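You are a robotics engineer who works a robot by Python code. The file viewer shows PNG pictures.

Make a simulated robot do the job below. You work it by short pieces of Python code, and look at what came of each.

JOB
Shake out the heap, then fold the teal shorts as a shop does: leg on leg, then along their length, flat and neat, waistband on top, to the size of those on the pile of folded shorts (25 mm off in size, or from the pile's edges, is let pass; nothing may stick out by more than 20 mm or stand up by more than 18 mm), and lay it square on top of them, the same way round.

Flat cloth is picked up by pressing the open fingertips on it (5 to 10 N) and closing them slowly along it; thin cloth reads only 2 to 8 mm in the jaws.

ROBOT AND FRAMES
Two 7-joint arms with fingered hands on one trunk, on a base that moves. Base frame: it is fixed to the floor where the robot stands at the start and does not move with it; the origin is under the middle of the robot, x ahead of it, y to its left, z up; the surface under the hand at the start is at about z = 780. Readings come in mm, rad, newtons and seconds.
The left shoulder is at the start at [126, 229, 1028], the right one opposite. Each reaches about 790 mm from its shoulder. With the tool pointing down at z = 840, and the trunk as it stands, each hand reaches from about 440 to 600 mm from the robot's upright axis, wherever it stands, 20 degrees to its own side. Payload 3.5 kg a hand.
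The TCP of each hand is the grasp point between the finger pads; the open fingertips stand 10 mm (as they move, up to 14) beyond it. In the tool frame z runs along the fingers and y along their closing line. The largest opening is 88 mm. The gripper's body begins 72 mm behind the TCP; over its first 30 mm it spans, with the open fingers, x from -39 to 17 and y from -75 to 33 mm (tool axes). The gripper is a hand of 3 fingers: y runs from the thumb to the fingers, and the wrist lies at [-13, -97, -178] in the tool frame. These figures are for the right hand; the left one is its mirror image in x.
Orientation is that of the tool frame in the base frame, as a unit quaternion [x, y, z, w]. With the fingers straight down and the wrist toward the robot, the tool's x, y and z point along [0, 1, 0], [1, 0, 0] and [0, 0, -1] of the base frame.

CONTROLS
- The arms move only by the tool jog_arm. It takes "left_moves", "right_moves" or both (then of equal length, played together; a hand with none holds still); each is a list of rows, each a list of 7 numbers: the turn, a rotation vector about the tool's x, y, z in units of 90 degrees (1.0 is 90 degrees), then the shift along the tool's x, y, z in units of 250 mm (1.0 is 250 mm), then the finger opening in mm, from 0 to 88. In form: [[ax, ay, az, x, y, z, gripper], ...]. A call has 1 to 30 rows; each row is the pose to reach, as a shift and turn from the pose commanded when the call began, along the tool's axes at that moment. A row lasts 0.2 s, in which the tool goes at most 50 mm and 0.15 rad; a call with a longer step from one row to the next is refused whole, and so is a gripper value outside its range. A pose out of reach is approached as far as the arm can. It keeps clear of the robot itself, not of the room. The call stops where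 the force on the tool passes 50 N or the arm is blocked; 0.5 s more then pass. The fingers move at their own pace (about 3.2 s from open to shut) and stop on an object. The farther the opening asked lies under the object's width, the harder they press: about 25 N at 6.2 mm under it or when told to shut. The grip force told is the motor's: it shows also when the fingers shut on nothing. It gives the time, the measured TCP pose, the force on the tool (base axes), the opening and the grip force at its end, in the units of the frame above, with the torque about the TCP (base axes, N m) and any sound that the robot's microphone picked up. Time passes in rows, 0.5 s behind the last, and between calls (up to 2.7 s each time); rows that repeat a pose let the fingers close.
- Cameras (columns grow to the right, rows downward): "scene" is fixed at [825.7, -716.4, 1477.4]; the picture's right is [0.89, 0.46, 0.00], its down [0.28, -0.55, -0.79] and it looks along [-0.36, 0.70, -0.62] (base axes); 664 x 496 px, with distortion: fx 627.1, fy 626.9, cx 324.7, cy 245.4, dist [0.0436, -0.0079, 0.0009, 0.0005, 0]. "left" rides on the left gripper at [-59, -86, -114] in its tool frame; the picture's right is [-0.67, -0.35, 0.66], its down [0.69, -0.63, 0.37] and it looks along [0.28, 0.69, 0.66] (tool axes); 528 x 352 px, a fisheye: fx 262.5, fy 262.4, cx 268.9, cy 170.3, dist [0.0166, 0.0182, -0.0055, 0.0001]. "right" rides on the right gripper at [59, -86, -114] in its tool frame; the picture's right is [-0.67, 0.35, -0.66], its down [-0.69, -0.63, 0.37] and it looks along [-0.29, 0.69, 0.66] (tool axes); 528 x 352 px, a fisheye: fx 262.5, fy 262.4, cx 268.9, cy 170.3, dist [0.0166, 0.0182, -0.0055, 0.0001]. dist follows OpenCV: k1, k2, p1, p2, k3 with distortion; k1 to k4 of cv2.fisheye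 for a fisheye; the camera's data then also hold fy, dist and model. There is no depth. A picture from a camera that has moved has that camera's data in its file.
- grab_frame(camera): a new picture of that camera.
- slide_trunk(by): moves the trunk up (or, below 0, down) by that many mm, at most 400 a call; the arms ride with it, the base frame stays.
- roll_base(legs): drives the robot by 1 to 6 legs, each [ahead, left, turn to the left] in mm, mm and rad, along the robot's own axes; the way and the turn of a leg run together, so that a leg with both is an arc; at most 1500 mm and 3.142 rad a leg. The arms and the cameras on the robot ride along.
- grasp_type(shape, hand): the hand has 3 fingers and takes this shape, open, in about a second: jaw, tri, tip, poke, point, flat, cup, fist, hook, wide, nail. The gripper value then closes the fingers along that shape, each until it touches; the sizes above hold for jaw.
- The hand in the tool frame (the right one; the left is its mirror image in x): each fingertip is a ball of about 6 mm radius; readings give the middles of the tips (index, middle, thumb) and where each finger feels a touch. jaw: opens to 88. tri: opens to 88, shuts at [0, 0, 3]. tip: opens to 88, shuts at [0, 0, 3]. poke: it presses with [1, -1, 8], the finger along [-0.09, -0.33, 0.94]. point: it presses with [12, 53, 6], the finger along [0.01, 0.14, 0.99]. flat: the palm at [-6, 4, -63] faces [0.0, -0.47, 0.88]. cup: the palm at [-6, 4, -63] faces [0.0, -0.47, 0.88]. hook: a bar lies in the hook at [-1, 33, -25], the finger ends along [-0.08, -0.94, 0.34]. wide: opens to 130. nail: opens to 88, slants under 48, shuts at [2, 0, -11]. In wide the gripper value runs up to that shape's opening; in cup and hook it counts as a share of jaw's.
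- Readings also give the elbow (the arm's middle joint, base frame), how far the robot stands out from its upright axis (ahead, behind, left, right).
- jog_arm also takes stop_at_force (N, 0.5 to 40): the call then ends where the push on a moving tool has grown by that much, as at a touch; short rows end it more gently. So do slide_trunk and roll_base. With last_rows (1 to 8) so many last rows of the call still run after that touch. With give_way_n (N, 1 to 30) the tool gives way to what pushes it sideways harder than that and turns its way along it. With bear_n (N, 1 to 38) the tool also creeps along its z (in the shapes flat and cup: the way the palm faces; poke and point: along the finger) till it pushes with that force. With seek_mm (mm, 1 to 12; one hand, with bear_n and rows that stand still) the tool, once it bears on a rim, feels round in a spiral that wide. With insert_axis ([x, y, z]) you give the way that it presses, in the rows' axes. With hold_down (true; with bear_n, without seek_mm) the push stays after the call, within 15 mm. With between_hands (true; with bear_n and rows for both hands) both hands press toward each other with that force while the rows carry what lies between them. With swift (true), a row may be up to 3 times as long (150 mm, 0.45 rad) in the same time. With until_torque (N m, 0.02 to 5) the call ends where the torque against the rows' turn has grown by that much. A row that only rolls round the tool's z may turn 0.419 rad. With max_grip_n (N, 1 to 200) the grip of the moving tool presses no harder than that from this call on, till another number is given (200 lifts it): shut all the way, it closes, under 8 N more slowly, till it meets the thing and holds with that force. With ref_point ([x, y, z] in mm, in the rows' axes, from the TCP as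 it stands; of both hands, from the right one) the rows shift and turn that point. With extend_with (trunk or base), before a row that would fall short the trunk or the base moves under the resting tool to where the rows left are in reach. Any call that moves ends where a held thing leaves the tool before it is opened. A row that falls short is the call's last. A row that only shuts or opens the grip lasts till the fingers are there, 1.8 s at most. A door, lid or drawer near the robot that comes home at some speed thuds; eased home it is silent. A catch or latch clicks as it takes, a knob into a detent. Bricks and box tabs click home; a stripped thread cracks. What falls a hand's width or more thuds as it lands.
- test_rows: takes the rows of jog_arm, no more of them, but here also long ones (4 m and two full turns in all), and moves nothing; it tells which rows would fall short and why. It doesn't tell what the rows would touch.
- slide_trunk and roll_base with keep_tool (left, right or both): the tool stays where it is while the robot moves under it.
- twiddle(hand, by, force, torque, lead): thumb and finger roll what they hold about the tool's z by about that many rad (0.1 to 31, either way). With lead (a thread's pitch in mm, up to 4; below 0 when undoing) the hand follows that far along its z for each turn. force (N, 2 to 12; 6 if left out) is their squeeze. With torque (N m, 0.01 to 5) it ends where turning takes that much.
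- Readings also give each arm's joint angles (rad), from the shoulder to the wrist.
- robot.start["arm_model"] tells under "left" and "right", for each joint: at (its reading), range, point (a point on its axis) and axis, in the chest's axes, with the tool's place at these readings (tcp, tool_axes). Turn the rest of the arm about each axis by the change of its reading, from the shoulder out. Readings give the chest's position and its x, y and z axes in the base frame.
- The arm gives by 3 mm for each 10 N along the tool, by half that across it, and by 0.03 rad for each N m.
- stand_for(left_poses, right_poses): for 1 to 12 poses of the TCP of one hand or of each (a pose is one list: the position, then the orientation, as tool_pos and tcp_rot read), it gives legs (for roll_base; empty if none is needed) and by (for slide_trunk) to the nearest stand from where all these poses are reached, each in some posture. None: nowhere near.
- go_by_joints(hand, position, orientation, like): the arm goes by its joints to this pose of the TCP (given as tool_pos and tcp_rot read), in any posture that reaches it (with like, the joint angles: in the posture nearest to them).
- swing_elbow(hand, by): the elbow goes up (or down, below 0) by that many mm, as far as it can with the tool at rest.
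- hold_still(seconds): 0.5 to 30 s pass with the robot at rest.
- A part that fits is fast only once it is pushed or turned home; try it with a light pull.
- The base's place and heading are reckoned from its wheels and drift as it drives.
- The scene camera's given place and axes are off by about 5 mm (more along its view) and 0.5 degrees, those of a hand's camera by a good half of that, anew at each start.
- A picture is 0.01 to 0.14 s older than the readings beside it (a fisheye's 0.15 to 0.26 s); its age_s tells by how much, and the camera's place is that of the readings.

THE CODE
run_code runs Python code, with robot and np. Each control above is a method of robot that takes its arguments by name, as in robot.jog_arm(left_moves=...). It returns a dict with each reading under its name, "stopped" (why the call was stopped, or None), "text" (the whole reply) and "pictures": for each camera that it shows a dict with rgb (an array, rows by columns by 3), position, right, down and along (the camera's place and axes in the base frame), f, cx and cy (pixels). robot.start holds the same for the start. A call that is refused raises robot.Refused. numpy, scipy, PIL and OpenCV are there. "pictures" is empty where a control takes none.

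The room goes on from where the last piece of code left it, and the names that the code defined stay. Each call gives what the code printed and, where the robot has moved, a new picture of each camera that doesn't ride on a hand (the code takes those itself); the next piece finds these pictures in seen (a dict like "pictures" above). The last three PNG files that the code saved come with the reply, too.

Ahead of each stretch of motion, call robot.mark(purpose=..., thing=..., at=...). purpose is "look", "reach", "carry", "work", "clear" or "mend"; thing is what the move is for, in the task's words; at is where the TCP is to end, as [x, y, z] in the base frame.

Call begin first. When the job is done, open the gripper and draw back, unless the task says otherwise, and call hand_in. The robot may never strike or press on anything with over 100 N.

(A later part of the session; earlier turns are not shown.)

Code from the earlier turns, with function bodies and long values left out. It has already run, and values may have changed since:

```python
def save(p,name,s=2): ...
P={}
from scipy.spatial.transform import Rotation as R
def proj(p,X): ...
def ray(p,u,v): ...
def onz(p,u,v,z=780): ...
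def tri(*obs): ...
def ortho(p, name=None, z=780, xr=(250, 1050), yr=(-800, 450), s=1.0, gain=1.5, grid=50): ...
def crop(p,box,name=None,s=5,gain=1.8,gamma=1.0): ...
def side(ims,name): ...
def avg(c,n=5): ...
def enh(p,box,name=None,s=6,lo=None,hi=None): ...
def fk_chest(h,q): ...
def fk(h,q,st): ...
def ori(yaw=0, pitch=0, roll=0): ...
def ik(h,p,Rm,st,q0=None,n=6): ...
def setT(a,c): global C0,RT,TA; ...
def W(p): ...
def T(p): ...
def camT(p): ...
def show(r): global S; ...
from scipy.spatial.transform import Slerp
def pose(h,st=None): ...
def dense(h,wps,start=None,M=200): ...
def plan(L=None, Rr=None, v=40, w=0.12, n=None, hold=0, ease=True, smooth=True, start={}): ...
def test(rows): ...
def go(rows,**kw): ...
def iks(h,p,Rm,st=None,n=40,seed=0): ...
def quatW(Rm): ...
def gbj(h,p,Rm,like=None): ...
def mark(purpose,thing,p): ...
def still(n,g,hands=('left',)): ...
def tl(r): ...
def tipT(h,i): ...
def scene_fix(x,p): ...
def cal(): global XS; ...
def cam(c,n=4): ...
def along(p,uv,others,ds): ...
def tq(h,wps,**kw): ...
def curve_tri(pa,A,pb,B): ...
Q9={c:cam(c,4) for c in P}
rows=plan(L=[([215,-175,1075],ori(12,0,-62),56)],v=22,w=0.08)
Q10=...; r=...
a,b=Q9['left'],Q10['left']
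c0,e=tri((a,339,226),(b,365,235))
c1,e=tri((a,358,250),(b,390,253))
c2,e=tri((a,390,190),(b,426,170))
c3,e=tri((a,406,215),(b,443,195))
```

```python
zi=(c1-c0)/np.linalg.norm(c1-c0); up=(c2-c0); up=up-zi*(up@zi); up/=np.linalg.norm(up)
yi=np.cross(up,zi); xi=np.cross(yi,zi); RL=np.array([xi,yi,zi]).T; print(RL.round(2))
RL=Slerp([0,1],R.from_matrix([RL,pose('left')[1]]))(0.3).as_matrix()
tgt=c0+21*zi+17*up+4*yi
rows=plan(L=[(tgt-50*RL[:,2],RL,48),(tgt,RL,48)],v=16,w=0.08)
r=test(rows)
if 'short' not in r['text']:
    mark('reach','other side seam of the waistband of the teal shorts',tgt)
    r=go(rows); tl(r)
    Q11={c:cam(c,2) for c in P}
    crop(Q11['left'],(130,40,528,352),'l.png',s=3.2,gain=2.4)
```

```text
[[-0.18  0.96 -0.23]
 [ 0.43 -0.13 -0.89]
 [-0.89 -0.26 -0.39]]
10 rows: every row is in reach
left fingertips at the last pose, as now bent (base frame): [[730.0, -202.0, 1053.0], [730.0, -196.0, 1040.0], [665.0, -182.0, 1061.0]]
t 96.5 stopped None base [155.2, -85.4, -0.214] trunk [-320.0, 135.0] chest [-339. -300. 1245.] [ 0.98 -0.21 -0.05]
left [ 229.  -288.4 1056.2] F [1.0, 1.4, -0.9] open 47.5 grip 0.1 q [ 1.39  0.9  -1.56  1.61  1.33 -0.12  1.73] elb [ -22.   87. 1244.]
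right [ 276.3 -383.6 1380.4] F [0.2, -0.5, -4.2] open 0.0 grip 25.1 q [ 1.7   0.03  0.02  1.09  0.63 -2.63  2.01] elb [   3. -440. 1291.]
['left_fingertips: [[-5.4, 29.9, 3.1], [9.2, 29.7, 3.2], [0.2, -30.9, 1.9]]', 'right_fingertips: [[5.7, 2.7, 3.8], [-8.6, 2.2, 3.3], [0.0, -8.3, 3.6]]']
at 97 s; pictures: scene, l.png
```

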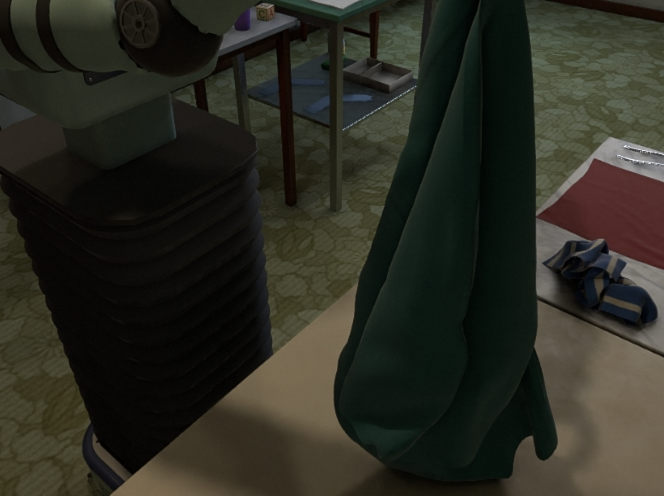

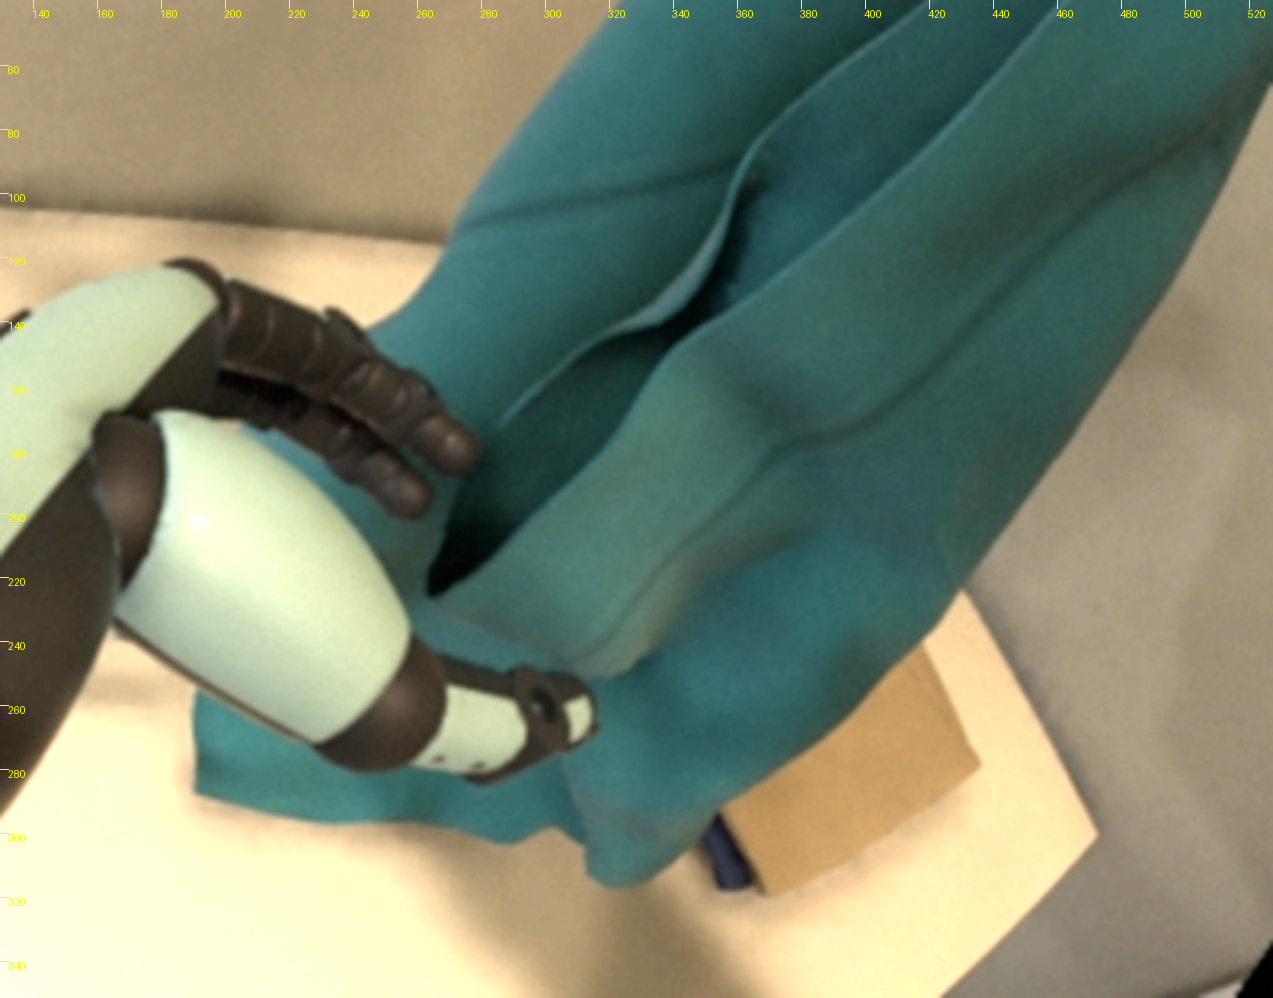

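```python
r=go(still(3,0)); tl(r)
Q11={c:cam(c,1) for c in ('left',)}
crop(Q11['left'],(130,40,528,352),'l.png',s=3.2,gain=2.4)
```

```text
t 98.8 stopped None base [155.2, -85.4, -0.214] trunk [-320.0, 135.0] chest [-339. -300. 1245.] [ 0.98 -0.21 -0.05]
left [ 229.1 -288.6 1056.2] F [0.8, 1.2, -2.0] open 0.0 grip 0.0 q [ 1.4   0.9  -1.56  1.61  1.33 -0.12  1.73] elb [ -22.   87. 1244.]
right [ 276.3 -383.7 1380.3] F [-0.4, 0.5, -4.3] open 0.0 grip 25.4 q [ 1.7   0.03  0.02  1.09  0.63 -2.63  2.01] elb [   3. -440. 1291.]
['left_fingertips: [[-5.1, 4.3, 4.3], [8.6, 2.1, 3.9], [-0.1, -9.1, 2.8]]', 'right_fingertips: [[5.7, 2.7, 3.8], [-8.6, 2.2, 3.3], [0.0, -8.3, 3.6]]']
at 99 s; pictures: scene, l.png
```

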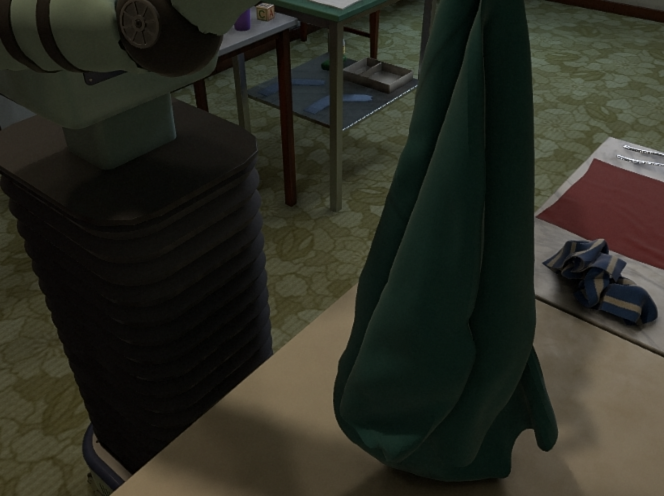

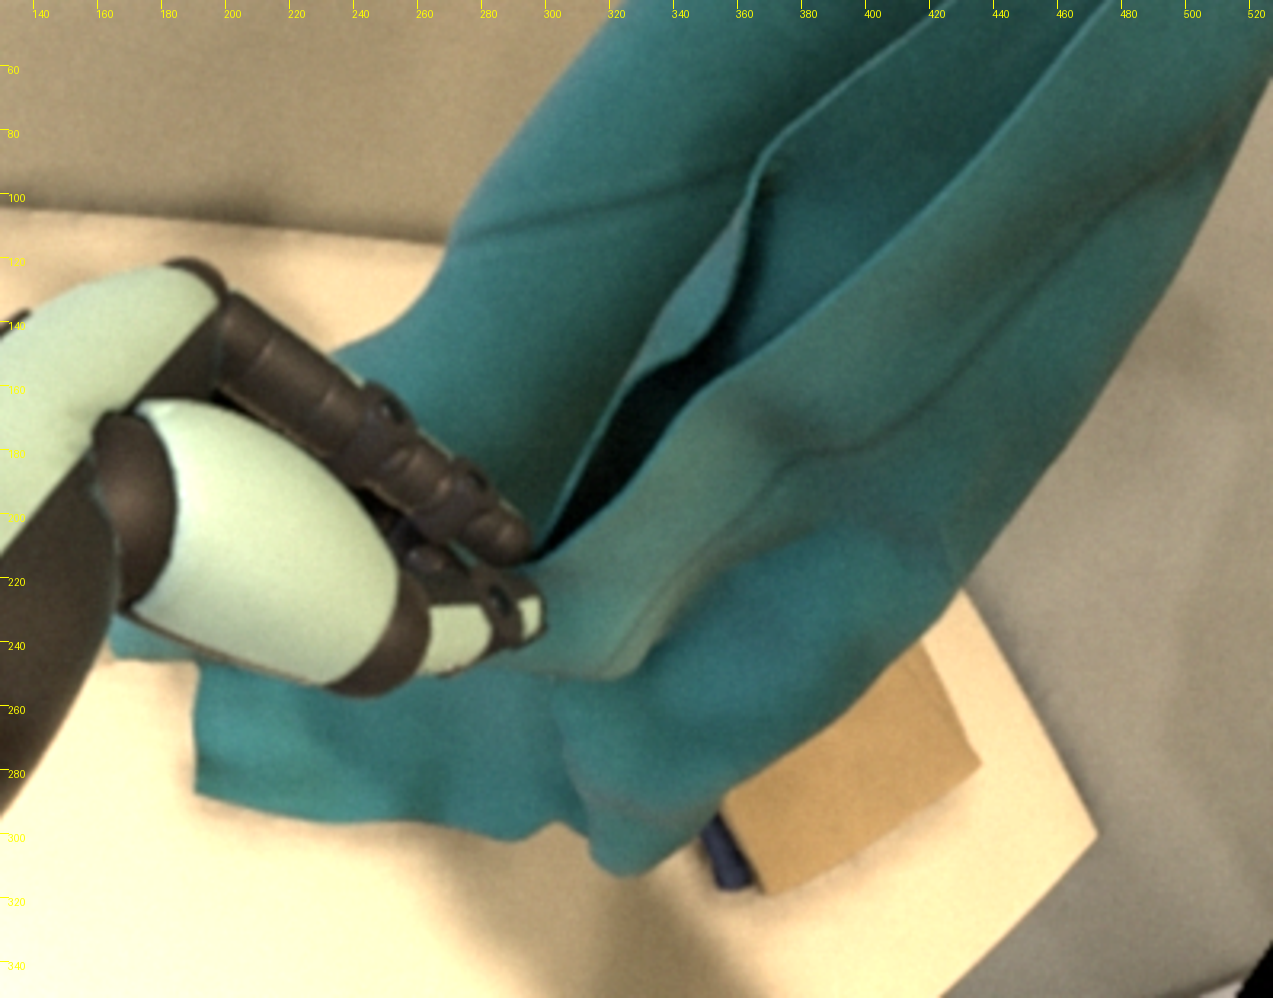

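```python
c=Q11['left']
for nm,o in [('corner',[(a,339,226),(b,365,235),(c,263,227)]),('corner2',[(b,365,235),(c,263,227)]),('line',[(b,390,253),(c,314,246)]),('edge up',[(b,426,170),(c,340,148)]),('line up',[(b,443,195),(c,374,178)])]:
    X,e=tri(*o); print(nm,X,e,'tool',(pose('left')[1].T@(X-pose('left')[0])).round(1))
print([proj(c,tipT('left',i)).round(0) for i in range(3)])
enh(cam('left',5),(240,170,360,280),'l.png',s=8,lo=5,hi=70)
```

```text
corner [ 227.3 -267.5 1051.1] [5.2, 6.3, 10.5] tool [ 14.   -1.5 -16.6]
corner2 [ 247.2 -295.6 1018.4] [5.1, 5.1] tool [27.8 25.  20.3]
line [ 230.9 -336.5 1007.4] [9.2, 9.2] tool [22.2 12.3 63.5]
edge up [ 236.9 -296.6 1110.6] [4.2, 4.2] tool [-53.   -2.  -16.6]
line up [ 226.9 -326.3 1097.6] [4.4, 4.4] tool [-52.8  -8.5  16.7]
[array([287., 208.]), array([272., 225.]), array([288., 230.])]
at 102 s; pictures: l.png
```

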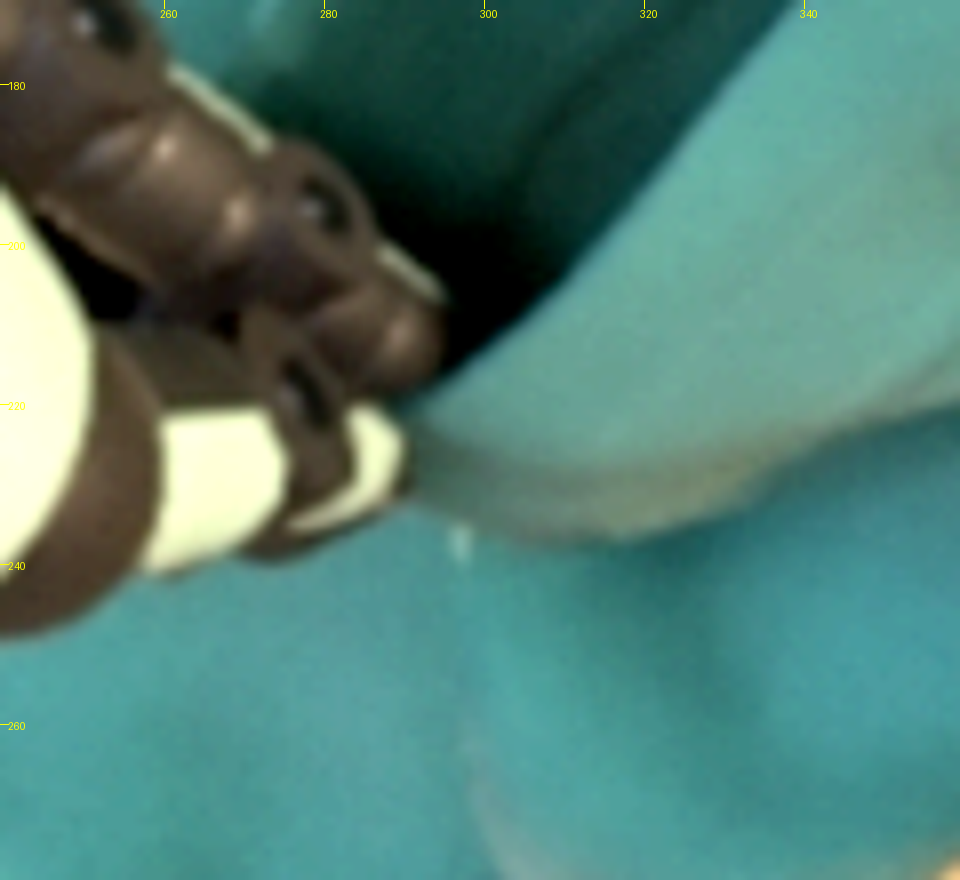

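```python
ims=[]
for i in range(3):
    ims.append(cam('left',1))
    if i<2: r=robot.hold_still(seconds=0.6)
show(r); tl(r)
side([enh(q,(220,90,420,310),s=3,lo=5,hi=70) for q in ims],'c1.png')
crop(cam('right',1),(0,130,330,352),'r.png',s=3,gain=2)
```

```text
t 103.1 stopped None base [155.2, -85.4, -0.214] trunk [-320.0, 135.0] chest [-339. -300. 1245.] [ 0.98 -0.21 -0.05]
left [ 228.9 -288.7 1056.4] F [1.2, 0.6, -1.5] open 0.0 grip 25.2 q [ 1.4   0.9  -1.56  1.61  1.33 -0.12  1.73] elb [ -22.   87. 1244.]
right [ 276.3 -383.7 1380.3] F [-0.4, 0.9, -4.6] open 0.0 grip 25.4 q [ 1.7   0.03  0.02  1.09  0.63 -2.63  2.01] elb [   3. -440. 1291.]
['left_fingertips: [[-6.2, -0.1, 2.8], [9.3, -1.7, 2.4], [3.7, -2.3, 2.0]]', 'right_fingertips: [[5.7, 2.7, 3.8], [-8.6, 2.2, 3.3], [0.0, -8.3, 3.6]]']
at 103 s; pictures: scene, c1.png, r.png
```

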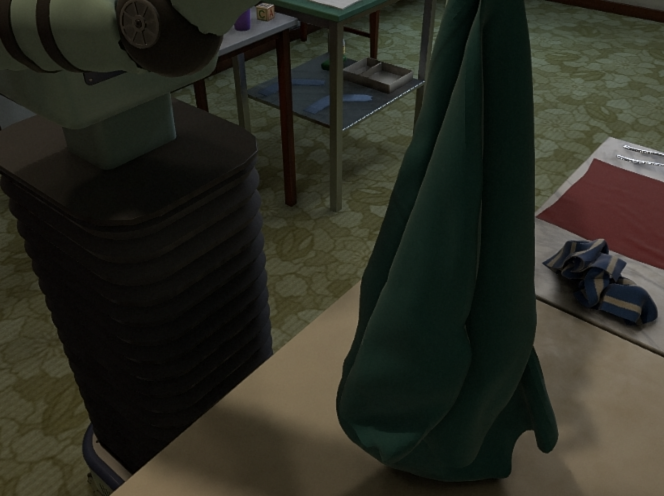

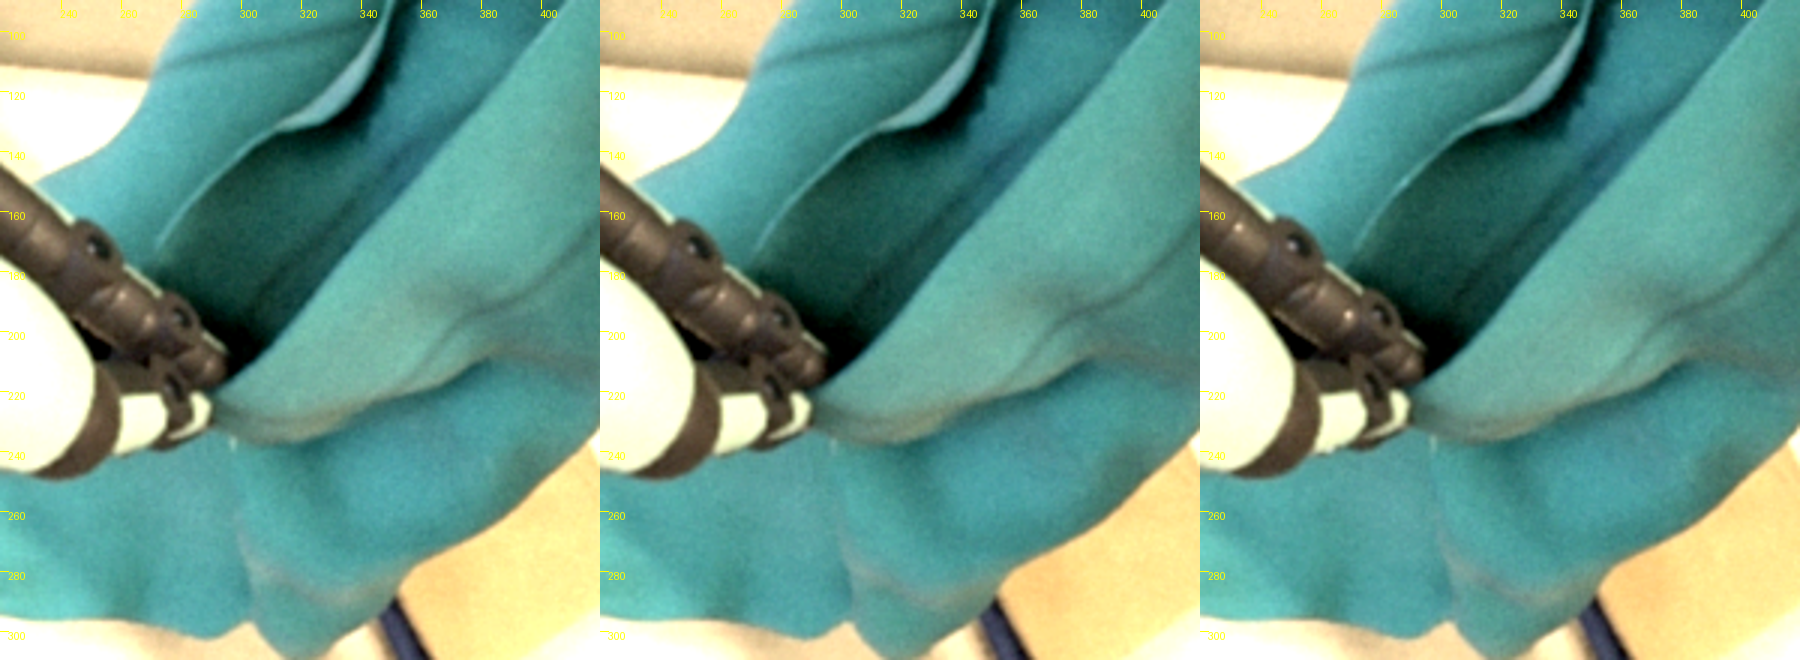

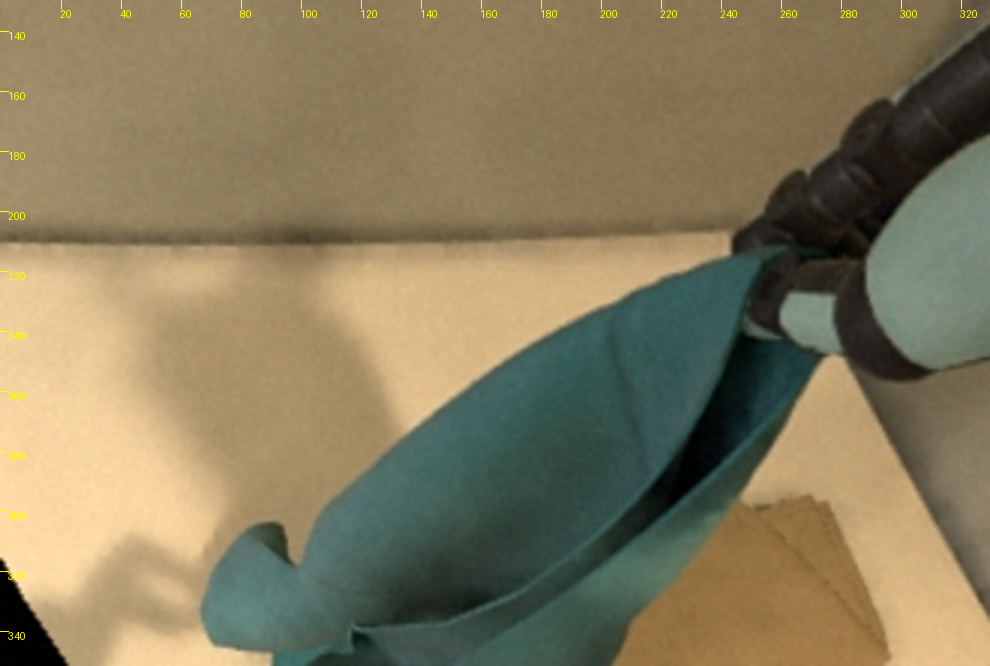

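```python
p,Rm=pose('left')
mark('mend','other side seam of the waistband of the teal shorts',p)
R2=Rm@R.from_euler('x',15,degrees=True).as_matrix()
rows=plan(L=[(p+Rm@np.array([0,4,-10.]),R2,56)],n=9,hold=2)
for m in rows['left_moves']: m[6]=56
r=go(rows); tl(r)
ims=[]
for i in range(3):
    ims.append(cam('left',1))
    if i<2: r=robot.hold_still(seconds=0.5)
side([enh(q,(220,90,420,310),s=3,lo=5,hi=70) for q in ims],'c1.png')
```

```text
t 106.5 stopped None base [155.2, -85.4, -0.214] trunk [-320.0, 135.0] chest [-339. -300. 1245.] [ 0.98 -0.21 -0.05]
left [ 234.  -279.9 1059.6] F [-0.2, 1.9, -2.4] open 54.7 grip 0.0 q [ 1.8   0.68 -2.29  1.3   0.72  0.72  2.34] elb [   5.    5. 1325.]
right [ 276.3 -384.  1380.3] F [-1.0, 0.3, -3.6] open 0.0 grip 25.2 q [ 1.7   0.05 -0.01  1.1   0.7  -2.65  2.05] elb [   4. -444. 1293.]
['left_fingertips: [[-5.2, 33.3, 2.1], [8.8, 34.0, 4.1], [0.3, -34.6, 1.9]]', 'right_fingertips: [[5.7, 2.7, 3.8], [-8.6, 2.2, 3.3], [0.0, -8.3, 3.6]]']
at 108 s; pictures: scene, c1.png
```

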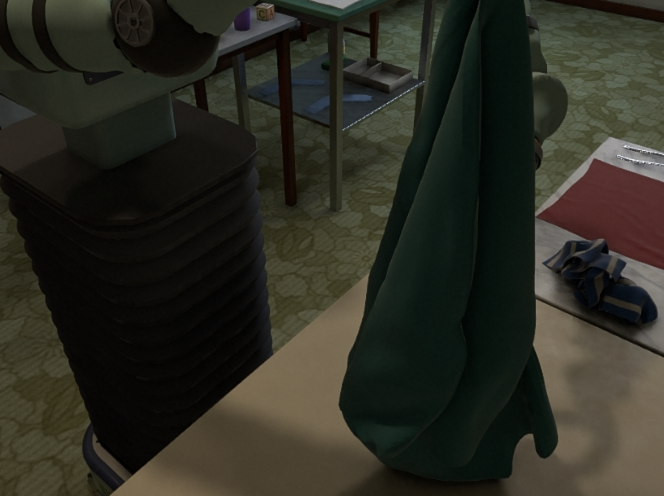

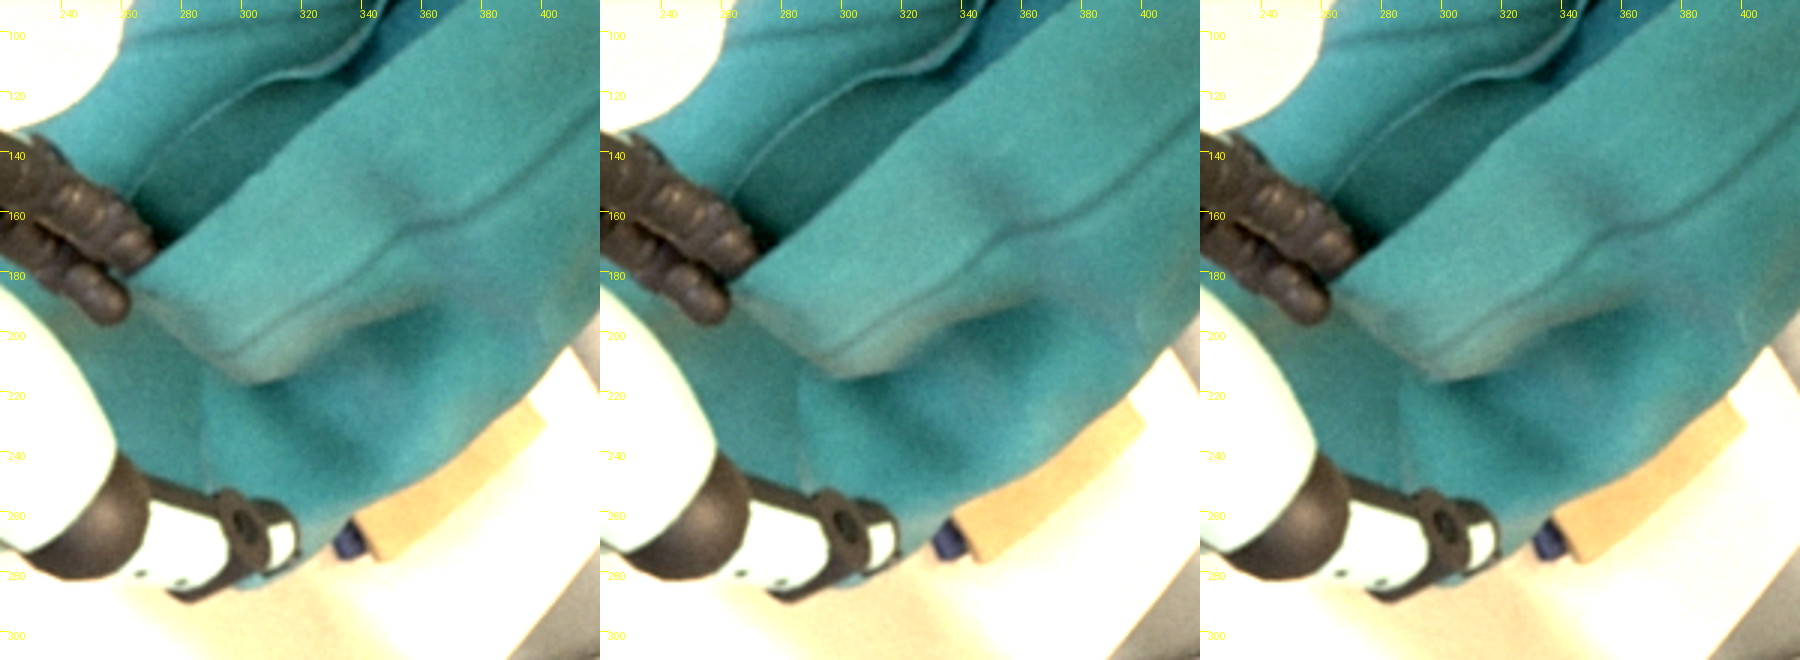

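```python
p_old,R_old=p,Rm
cr=p_old+R_old@np.array([13,5,8.]); print('corner at rest',cr)
p,Rm=pose('left')
rows=plan(L=[(p+Rm@np.array([2,-16,-2.]),Rm,56),(p+Rm@np.array([2,-16,-22.]),Rm,56)],v=7)
r=go(rows); 
r=robot.hold_still(seconds=1.5)
ims=[]
for i in range(3):
    ims.append(cam('left',1))
    if i<2: r=robot.hold_still(seconds=0.5)
show(r)
side([enh(q,(220,90,420,310),s=3,lo=5,hi=70) for q in ims],'c1.png')
print(proj(ims[0],cr), Rm.T@(cr-pose('left')[0]))
```

```text
corner at rest [ 230.98338354 -290.44222158 1040.56431166]
t 109.8 stopped None base [155.2, -85.4, -0.214] trunk [-320.0, 135.0] chest [-339. -300. 1245.] [ 0.98 -0.21 -0.05]
left [ 227.1 -254.7 1070.3] F [0.3, 1.1, -2.2] open 54.7 grip 0.0 q [ 1.81  0.78 -2.27  1.37  0.64  0.72  2.37] elb [  -4.   30. 1334.]
right [ 276.5 -383.8 1380.3] F [-1.2, 0.7, -2.8] open 0.0 grip 25.0 q [ 1.7   0.05 -0.01  1.1   0.7  -2.65  2.05] elb [   4. -444. 1293.]
t 112.8 stopped None base [155.2, -85.4, -0.214] trunk [-320.0, 135.0] chest [-339. -300. 1245.] [ 0.98 -0.21 -0.05]
left [ 227.  -255.  1070.4] F [0.0, 1.7, -2.0] open 54.7 grip 0.0 q [ 1.81  0.78 -2.27  1.37  0.64  0.71  2.36] elb [  -4.   30. 1334.]
right [ 276.4 -383.8 1380.3] F [-1.3, 1.2, -4.3] open 0.0 grip 25.3 q [ 1.7   0.05 -0.01  1.1   0.7  -2.65  2.05] elb [   4. -444. 1293.]
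[292.34559053 217.09233888] [10.32406742 21.72518603 39.81049843]
at 113 s; pictures: scene, c1.png
```

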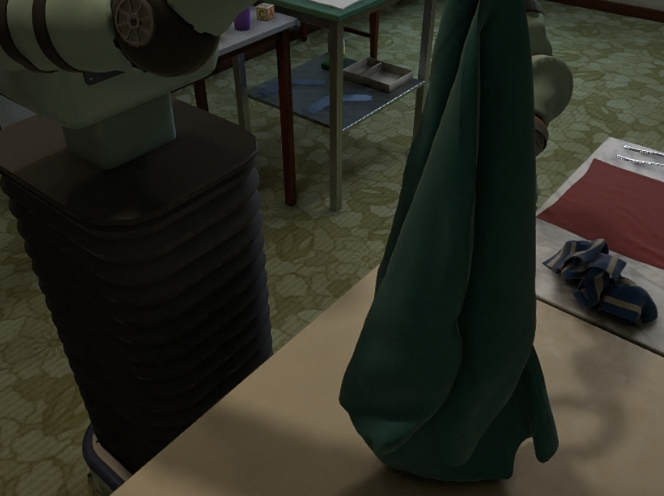

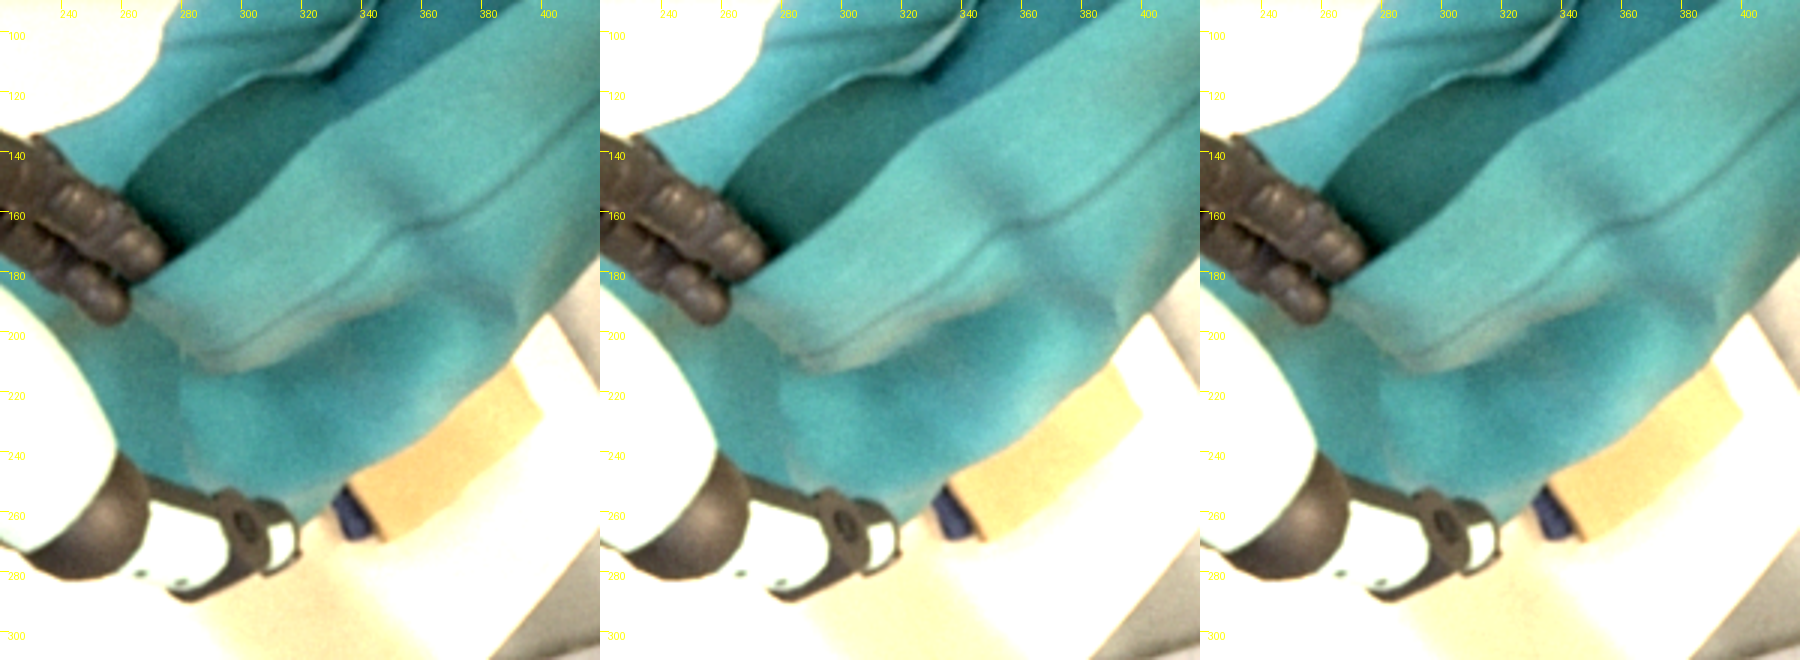

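```python
p,Rm=pose('left')
rows=plan(L=[([220,-178,1045],R_old,56)],v=12)
r=test(rows)
r=go(rows); tl(r)
q=cam('left',1)
crop(q,(130,40,528,352),'l.png',s=3.2,gain=2.4)
```

```text
9 rows: every row is in reach
left fingertips at the last pose, as now bent (base frame): [[745.0, -92.0, 1042.0], [744.0, -86.0, 1029.0], [679.0, -73.0, 1050.0]]
t 114.8 stopped None base [155.2, -85.4, -0.214] trunk [-320.0, 135.0] chest [-339. -300. 1245.] [ 0.98 -0.21 -0.05]
left [ 219.8 -177.9 1044.5] F [-0.7, -0.4, -1.9] open 54.7 grip 0.1 q [ 1.61  1.08 -2.03  1.62  0.88  0.36  2.04] elb [ -48.  120. 1304.]
right [ 276.3 -383.5 1380.3] F [-0.3, 1.0, -4.2] open 0.0 grip 24.6 q [ 1.7   0.05 -0.01  1.1   0.7  -2.65  2.05] elb [   4. -445. 1293.]
['left_fingertips: [[-5.6, 33.3, 2.8], [8.6, 33.7, 2.6], [0.3, -34.6, 1.9]]', 'right_fingertips: [[5.7, 2.7, 3.8], [-8.6, 2.2, 3.3], [0.0, -8.3, 3.6]]']
at 115 s; pictures: scene, l.png
```

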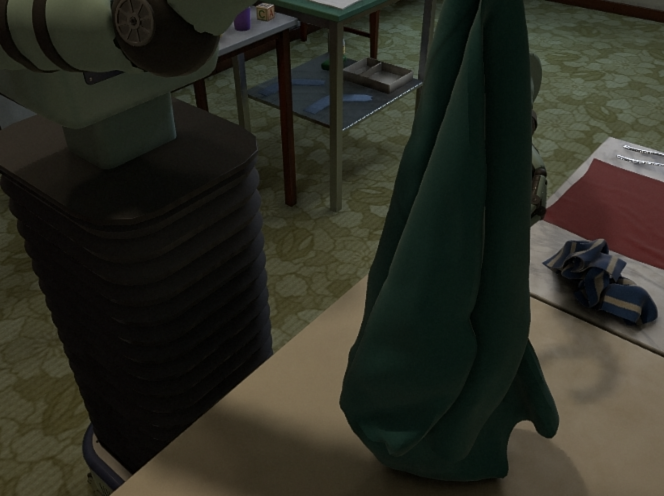

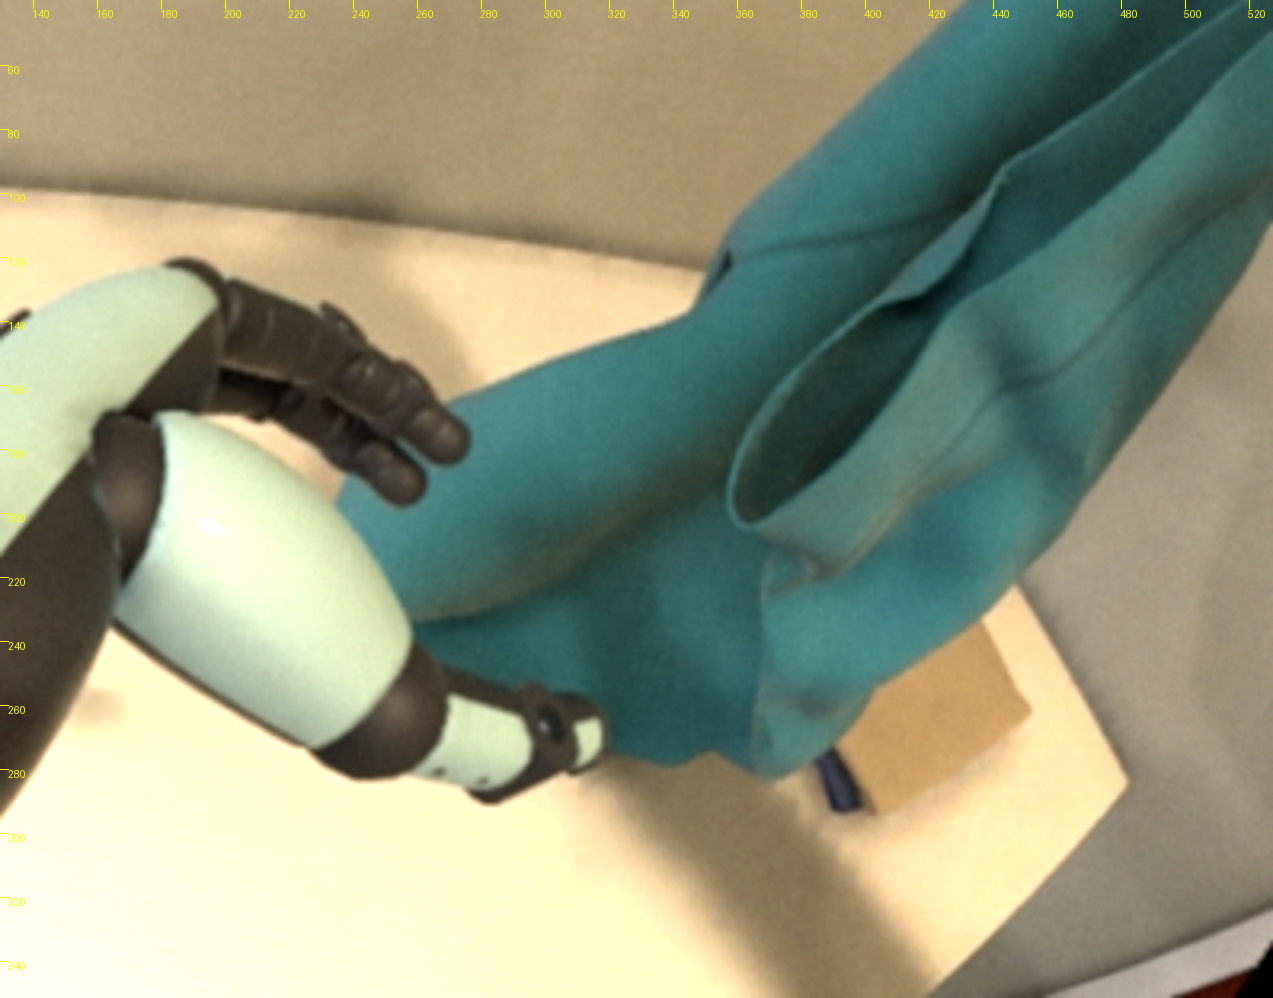

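```python
r=robot.hold_still(seconds=3)
imsA=[]
for i in range(4):
    imsA.append(cam('left',1))
    if i<3: r=robot.hold_still(seconds=0.5)
show(r)
side([enh(q,(330,110,470,250),s=3.3,lo=5,hi=70) for q in imsA],'c1.png')
```

```text
t 123.5 stopped None base [155.2, -85.4, -0.214] trunk [-320.0, 135.0] chest [-339. -300. 1245.] [ 0.98 -0.21 -0.05]
left [ 220.  -177.9 1044.7] F [0.6, 0.4, -1.6] open 54.7 grip 0.1 q [ 1.61  1.08 -2.03  1.62  0.88  0.36  2.04] elb [ -48.  120. 1304.]
right [ 276.3 -383.5 1380.4] F [0.1, 0.5, -5.0] open 0.0 grip 24.5 q [ 1.7   0.05 -0.01  1.1   0.7  -2.65  2.05] elb [   4. -445. 1293.]
at 124 s; pictures: scene, c1.png
```

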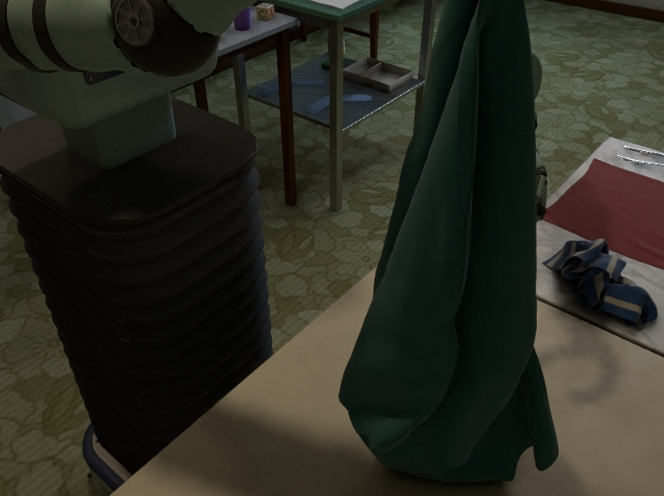

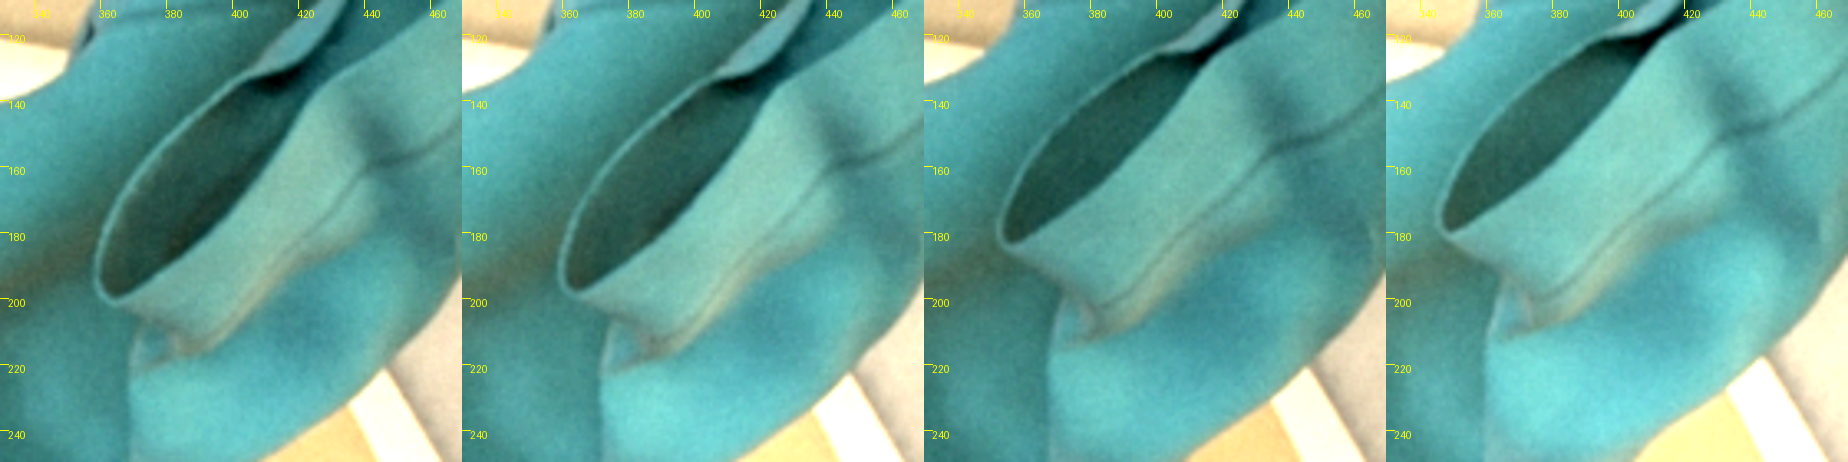

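```python
A=imsA[0]
print(tri((a,339,226),(b,365,235),(c,263,227),(A,355,190)))
print(tri((c,263,227),(A,355,190)), tri((a,339,226),(A,355,190)))
along(A,(355,190),[c,b,a],range(220,300,10))
along(A,(382,207),[c,b,a],range(240,320,10))
print(p_old+R_old@np.array([4,-3,0.]))
```

```text
(array([ 238.7, -274.2, 1038.3]), [7.7, 2.7, 13.3, 7.6])
(array([ 254.2, -303.5, 1009. ]), [6.2, 6.2]) (array([ 243.7, -268.4, 1037.8]), [2.3, 2.3])
220 [ 240. -262. 1040.] [array([225., 219.]), array([355., 230.]), array([334., 226.])] 86.0
230 [ 244. -269. 1035.] [array([232., 217.]), array([357., 230.]), array([337., 229.])] 95.0
240 [ 247. -277. 1029.] [array([239., 216.]), array([359., 231.]), array([340., 232.])] 104.0
250 [ 251. -284. 1024.] [array([245., 215.]), array([361., 232.]), array([343., 235.])] 113.0
260 [ 255. -292. 1018.] [array([251., 214.]), array([363., 233.]), array([346., 238.])] 122.0
270 [ 259. -300. 1013.] [array([256., 213.]), array([365., 233.]), array([349., 240.])] 131.0
280 [ 262. -307. 1008.] [array([261., 212.]), array([366., 234.]), array([352., 243.])] 141.0
290 [ 266. -315. 1002.] [array([265., 211.]), array([368., 234.]), array([354., 245.])] 150.0
240 [ 223. -291. 1035.] [array([273., 242.]), array([385., 247.]), array([353., 247.])] 114.0
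250 [ 226. -299. 1030.] [array([279., 240.]), array([387., 248.]), array([356., 250.])] 122.0
260 [ 228. -307. 1025.] [array([284., 238.]), array([389., 249.]), array([360., 253.])] 131.0
270 [ 231. -316. 1020.] [array([289., 237.]), array([391., 250.]), array([363., 256.])] 140.0
280 [ 234. -324. 1015.] [array([294., 236.]), array([392., 250.]), array([366., 259.])] 149.0
290 [ 237. -332. 1010.] [array([298., 235.]), array([394., 251.]), array([369., 261.])] 159.0
300 [ 239. -340. 1005.] [array([302., 233.]), array([395., 251.]), array([371., 264.])] 168.0
310 [ 242. -348.  999.] [array([305., 232.]), array([396., 252.]), array([374., 266.])] 177.0
[ 225.35599573 -286.8943209  1053.39961092]
at 124 s; pictures: none, as the robot has not moved
```

```python
R3=R_old@R.from_euler('x',8,degrees=True).as_matrix()
tgt=np.array([226,-309,1050.])
rows=plan(L=[(tgt-60*R3[:,2]+[6,0,0],R3,66),(tgt,R3,66)],v=20,w=0.08)
rows['left_moves']+= [rows['left_moves'][-1][:6]+[g] for g in (26,26)]
r=test(rows)
mark('reach','other side seam of the waistband of the teal shorts',tgt)
r=go(rows); tl(r)
q=cam('left',1)
enh(q,(200,110,400,300),'l.png',s=5,lo=5,hi=70)
```

```text
12 rows: every row is in reach
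left fingertips at the last pose, as now bent (base frame): [[721.0, -226.0, 1045.0], [721.0, -219.0, 1032.0], [659.0, -199.0, 1057.0]]
t 130.9 stopped None base [155.2, -85.4, -0.214] trunk [-320.0, 135.0] chest [-339. -300. 1245.] [ 0.98 -0.21 -0.05]
left [ 227.  -309.6 1049.8] F [0.7, 1.2, -1.2] open 14.8 grip 1.9 q [ 1.68  0.75 -2.02  1.46  0.9   0.31  2.22] elb [   2.   30. 1301.]
right [ 276.3 -383.9 1380.4] F [1.6, 1.0, -3.2] open 0.0 grip 25.2 q [ 1.7   0.05 -0.01  1.1   0.7  -2.65  2.05] elb [   4. -444. 1293.]
['left_fingertips: [[-5.2, 10.2, 1.7], [9.7, 11.1, 2.5], [-0.3, -9.7, 0.8]]', 'right_fingertips: [[5.7, 2.7, 3.8], [-8.6, 2.2, 3.3], [0.0, -8.3, 3.6]]']
at 131 s; pictures: scene, l.png
```

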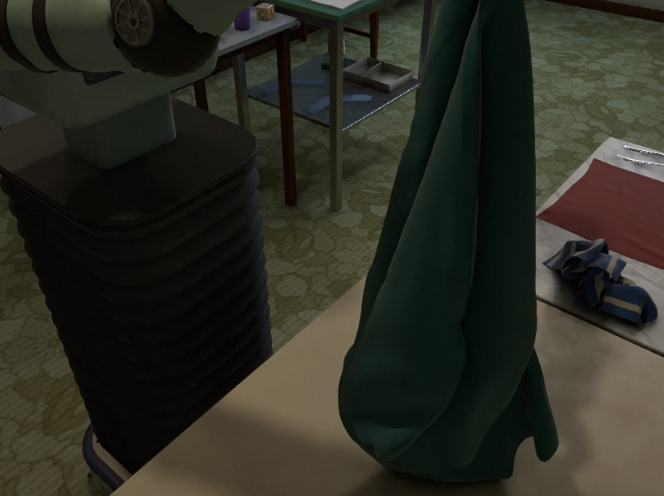

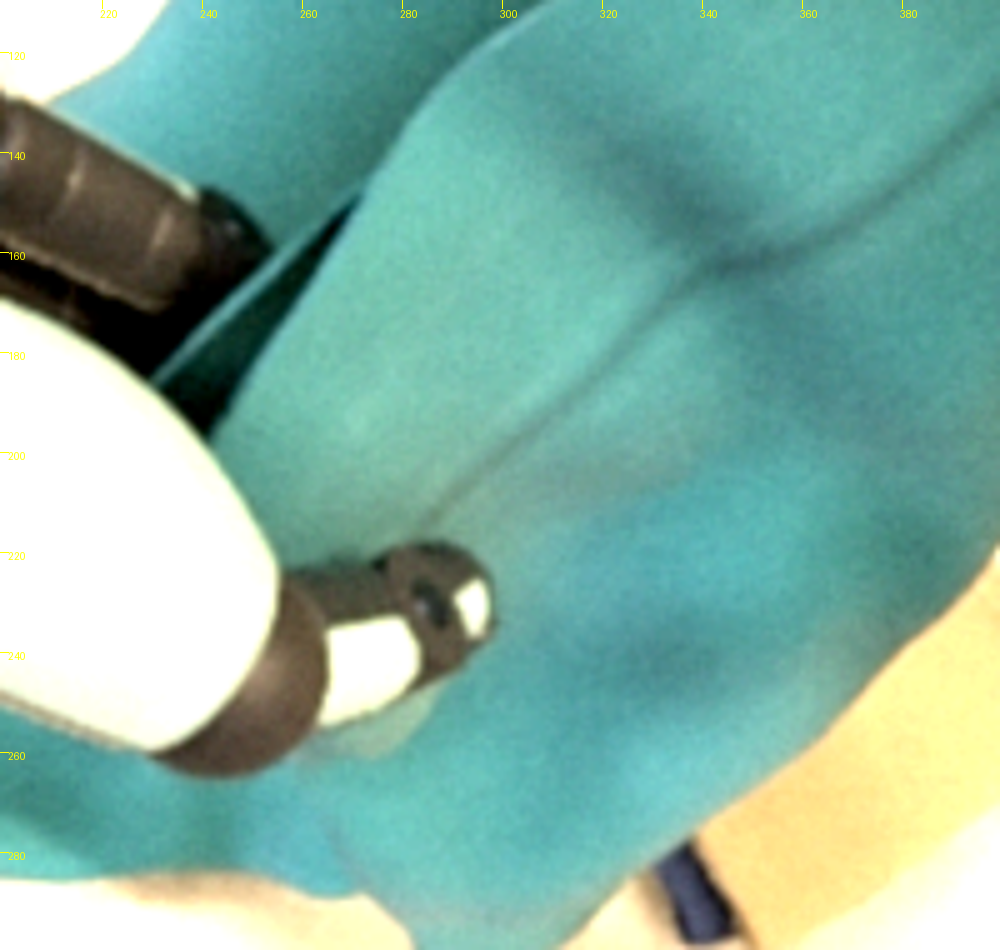

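```python
r=go(still(4,0)); tl(r)
for oL in [((0,10,-45),(-10,20,-20)),((5,15,-45),(0,25,-25)),((-10,15,-40),(-30,25,-15))]:
    rows=plan(L=[([245,-190,1190],ori(*oL[0]),0),([260,-100,1370],ori(*oL[1]),0)],
          Rr=[([268,-420,1380],ori(-35,18,18),0),([260,-440,1370],ori(-25,22,20),0)],v=26,w=0.08)
    r=test(rows)
    if 'short' not in r['text']: break
if 'short' not in r['text']:
    mark('work','teal shorts: spread the waistband',[260,-100,1370])
    r=go(rows); tl(r)
    Q12={c:cam(c,1) for c in P}
    side([crop(Q12['left'],(0,0,528,352),s=1.7,gain=2),crop(Q12['right'],(0,0,528,352),s=1.7,gain=2)],'c2.png')
    crop(Q12['scene'],(250,0,664,496),'s.png',s=2.4,gain=2.8)
```

```text
t 134.5 stopped None base [155.2, -85.4, -0.214] trunk [-320.0, 135.0] chest [-339. -300. 1245.] [ 0.98 -0.21 -0.05]
left [ 227.1 -309.7 1049.8] F [0.7, 0.9, -2.2] open 3.2 grip 24.7 q [ 1.68  0.75 -2.02  1.46  0.9   0.31  2.22] elb [   2.   30. 1301.]
right [ 276.3 -384.  1380.4] F [1.3, 0.8, -3.4] open 0.0 grip 25.2 q [ 1.7   0.05 -0.01  1.1   0.7  -2.65  2.05] elb [   4. -444. 1293.]
['left_fingertips: [[-3.1, 5.8, 2.6], [9.7, 4.2, 1.7], [-0.3, -3.0, -0.3]]', 'right_fingertips: [[5.7, 2.7, 3.8], [-8.6, 2.2, 3.3], [0.0, -8.3, 3.6]]']
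17 rows: every row is in reach
left fingertips at the last pose, as now bent (base frame): [[772.0, -18.0, 1373.0], [774.0, -4.0, 1368.0], [765.0, -12.0, 1371.0]]
right fingertips at the last pose, as now bent (base frame): [[702.0, -341.0, 1370.0], [693.0, -352.0, 1366.0], [692.0, -339.0, 1366.0]]
t 139.3 stopped None base [155.2, -85.4, -0.214] trunk [-320.0, 135.0] chest [-340. -300. 1245.] [ 0.98 -0.21 -0.05]
left [ 259.4  -99.9 1370.9] F [-1.6, -1.3, -1.3] open 0.0 grip 24.4 q [ 2.37  1.28 -2.    1.54  2.13 -0.72  0.91] elb [-137.  116. 1460.]
right [ 258.9 -440.1 1370.8] F [1.2, 2.0, -1.7] open 0.0 grip 24.8 q [ 1.44  0.18  0.02  1.59  0.85 -2.57  1.77] elb [  16. -507. 1225.]
['left_fingertips: [[-5.5, 6.3, 3.1], [11.0, 0.9, 0.8], [-1.4, -2.7, 0.9]]', 'right_fingertips: [[5.7, 2.7, 3.8], [-8.6, 2.2, 3.3], [0.0, -8.3, 3.6]]']
at 140 s; pictures: scene, c2.png, s.png
```

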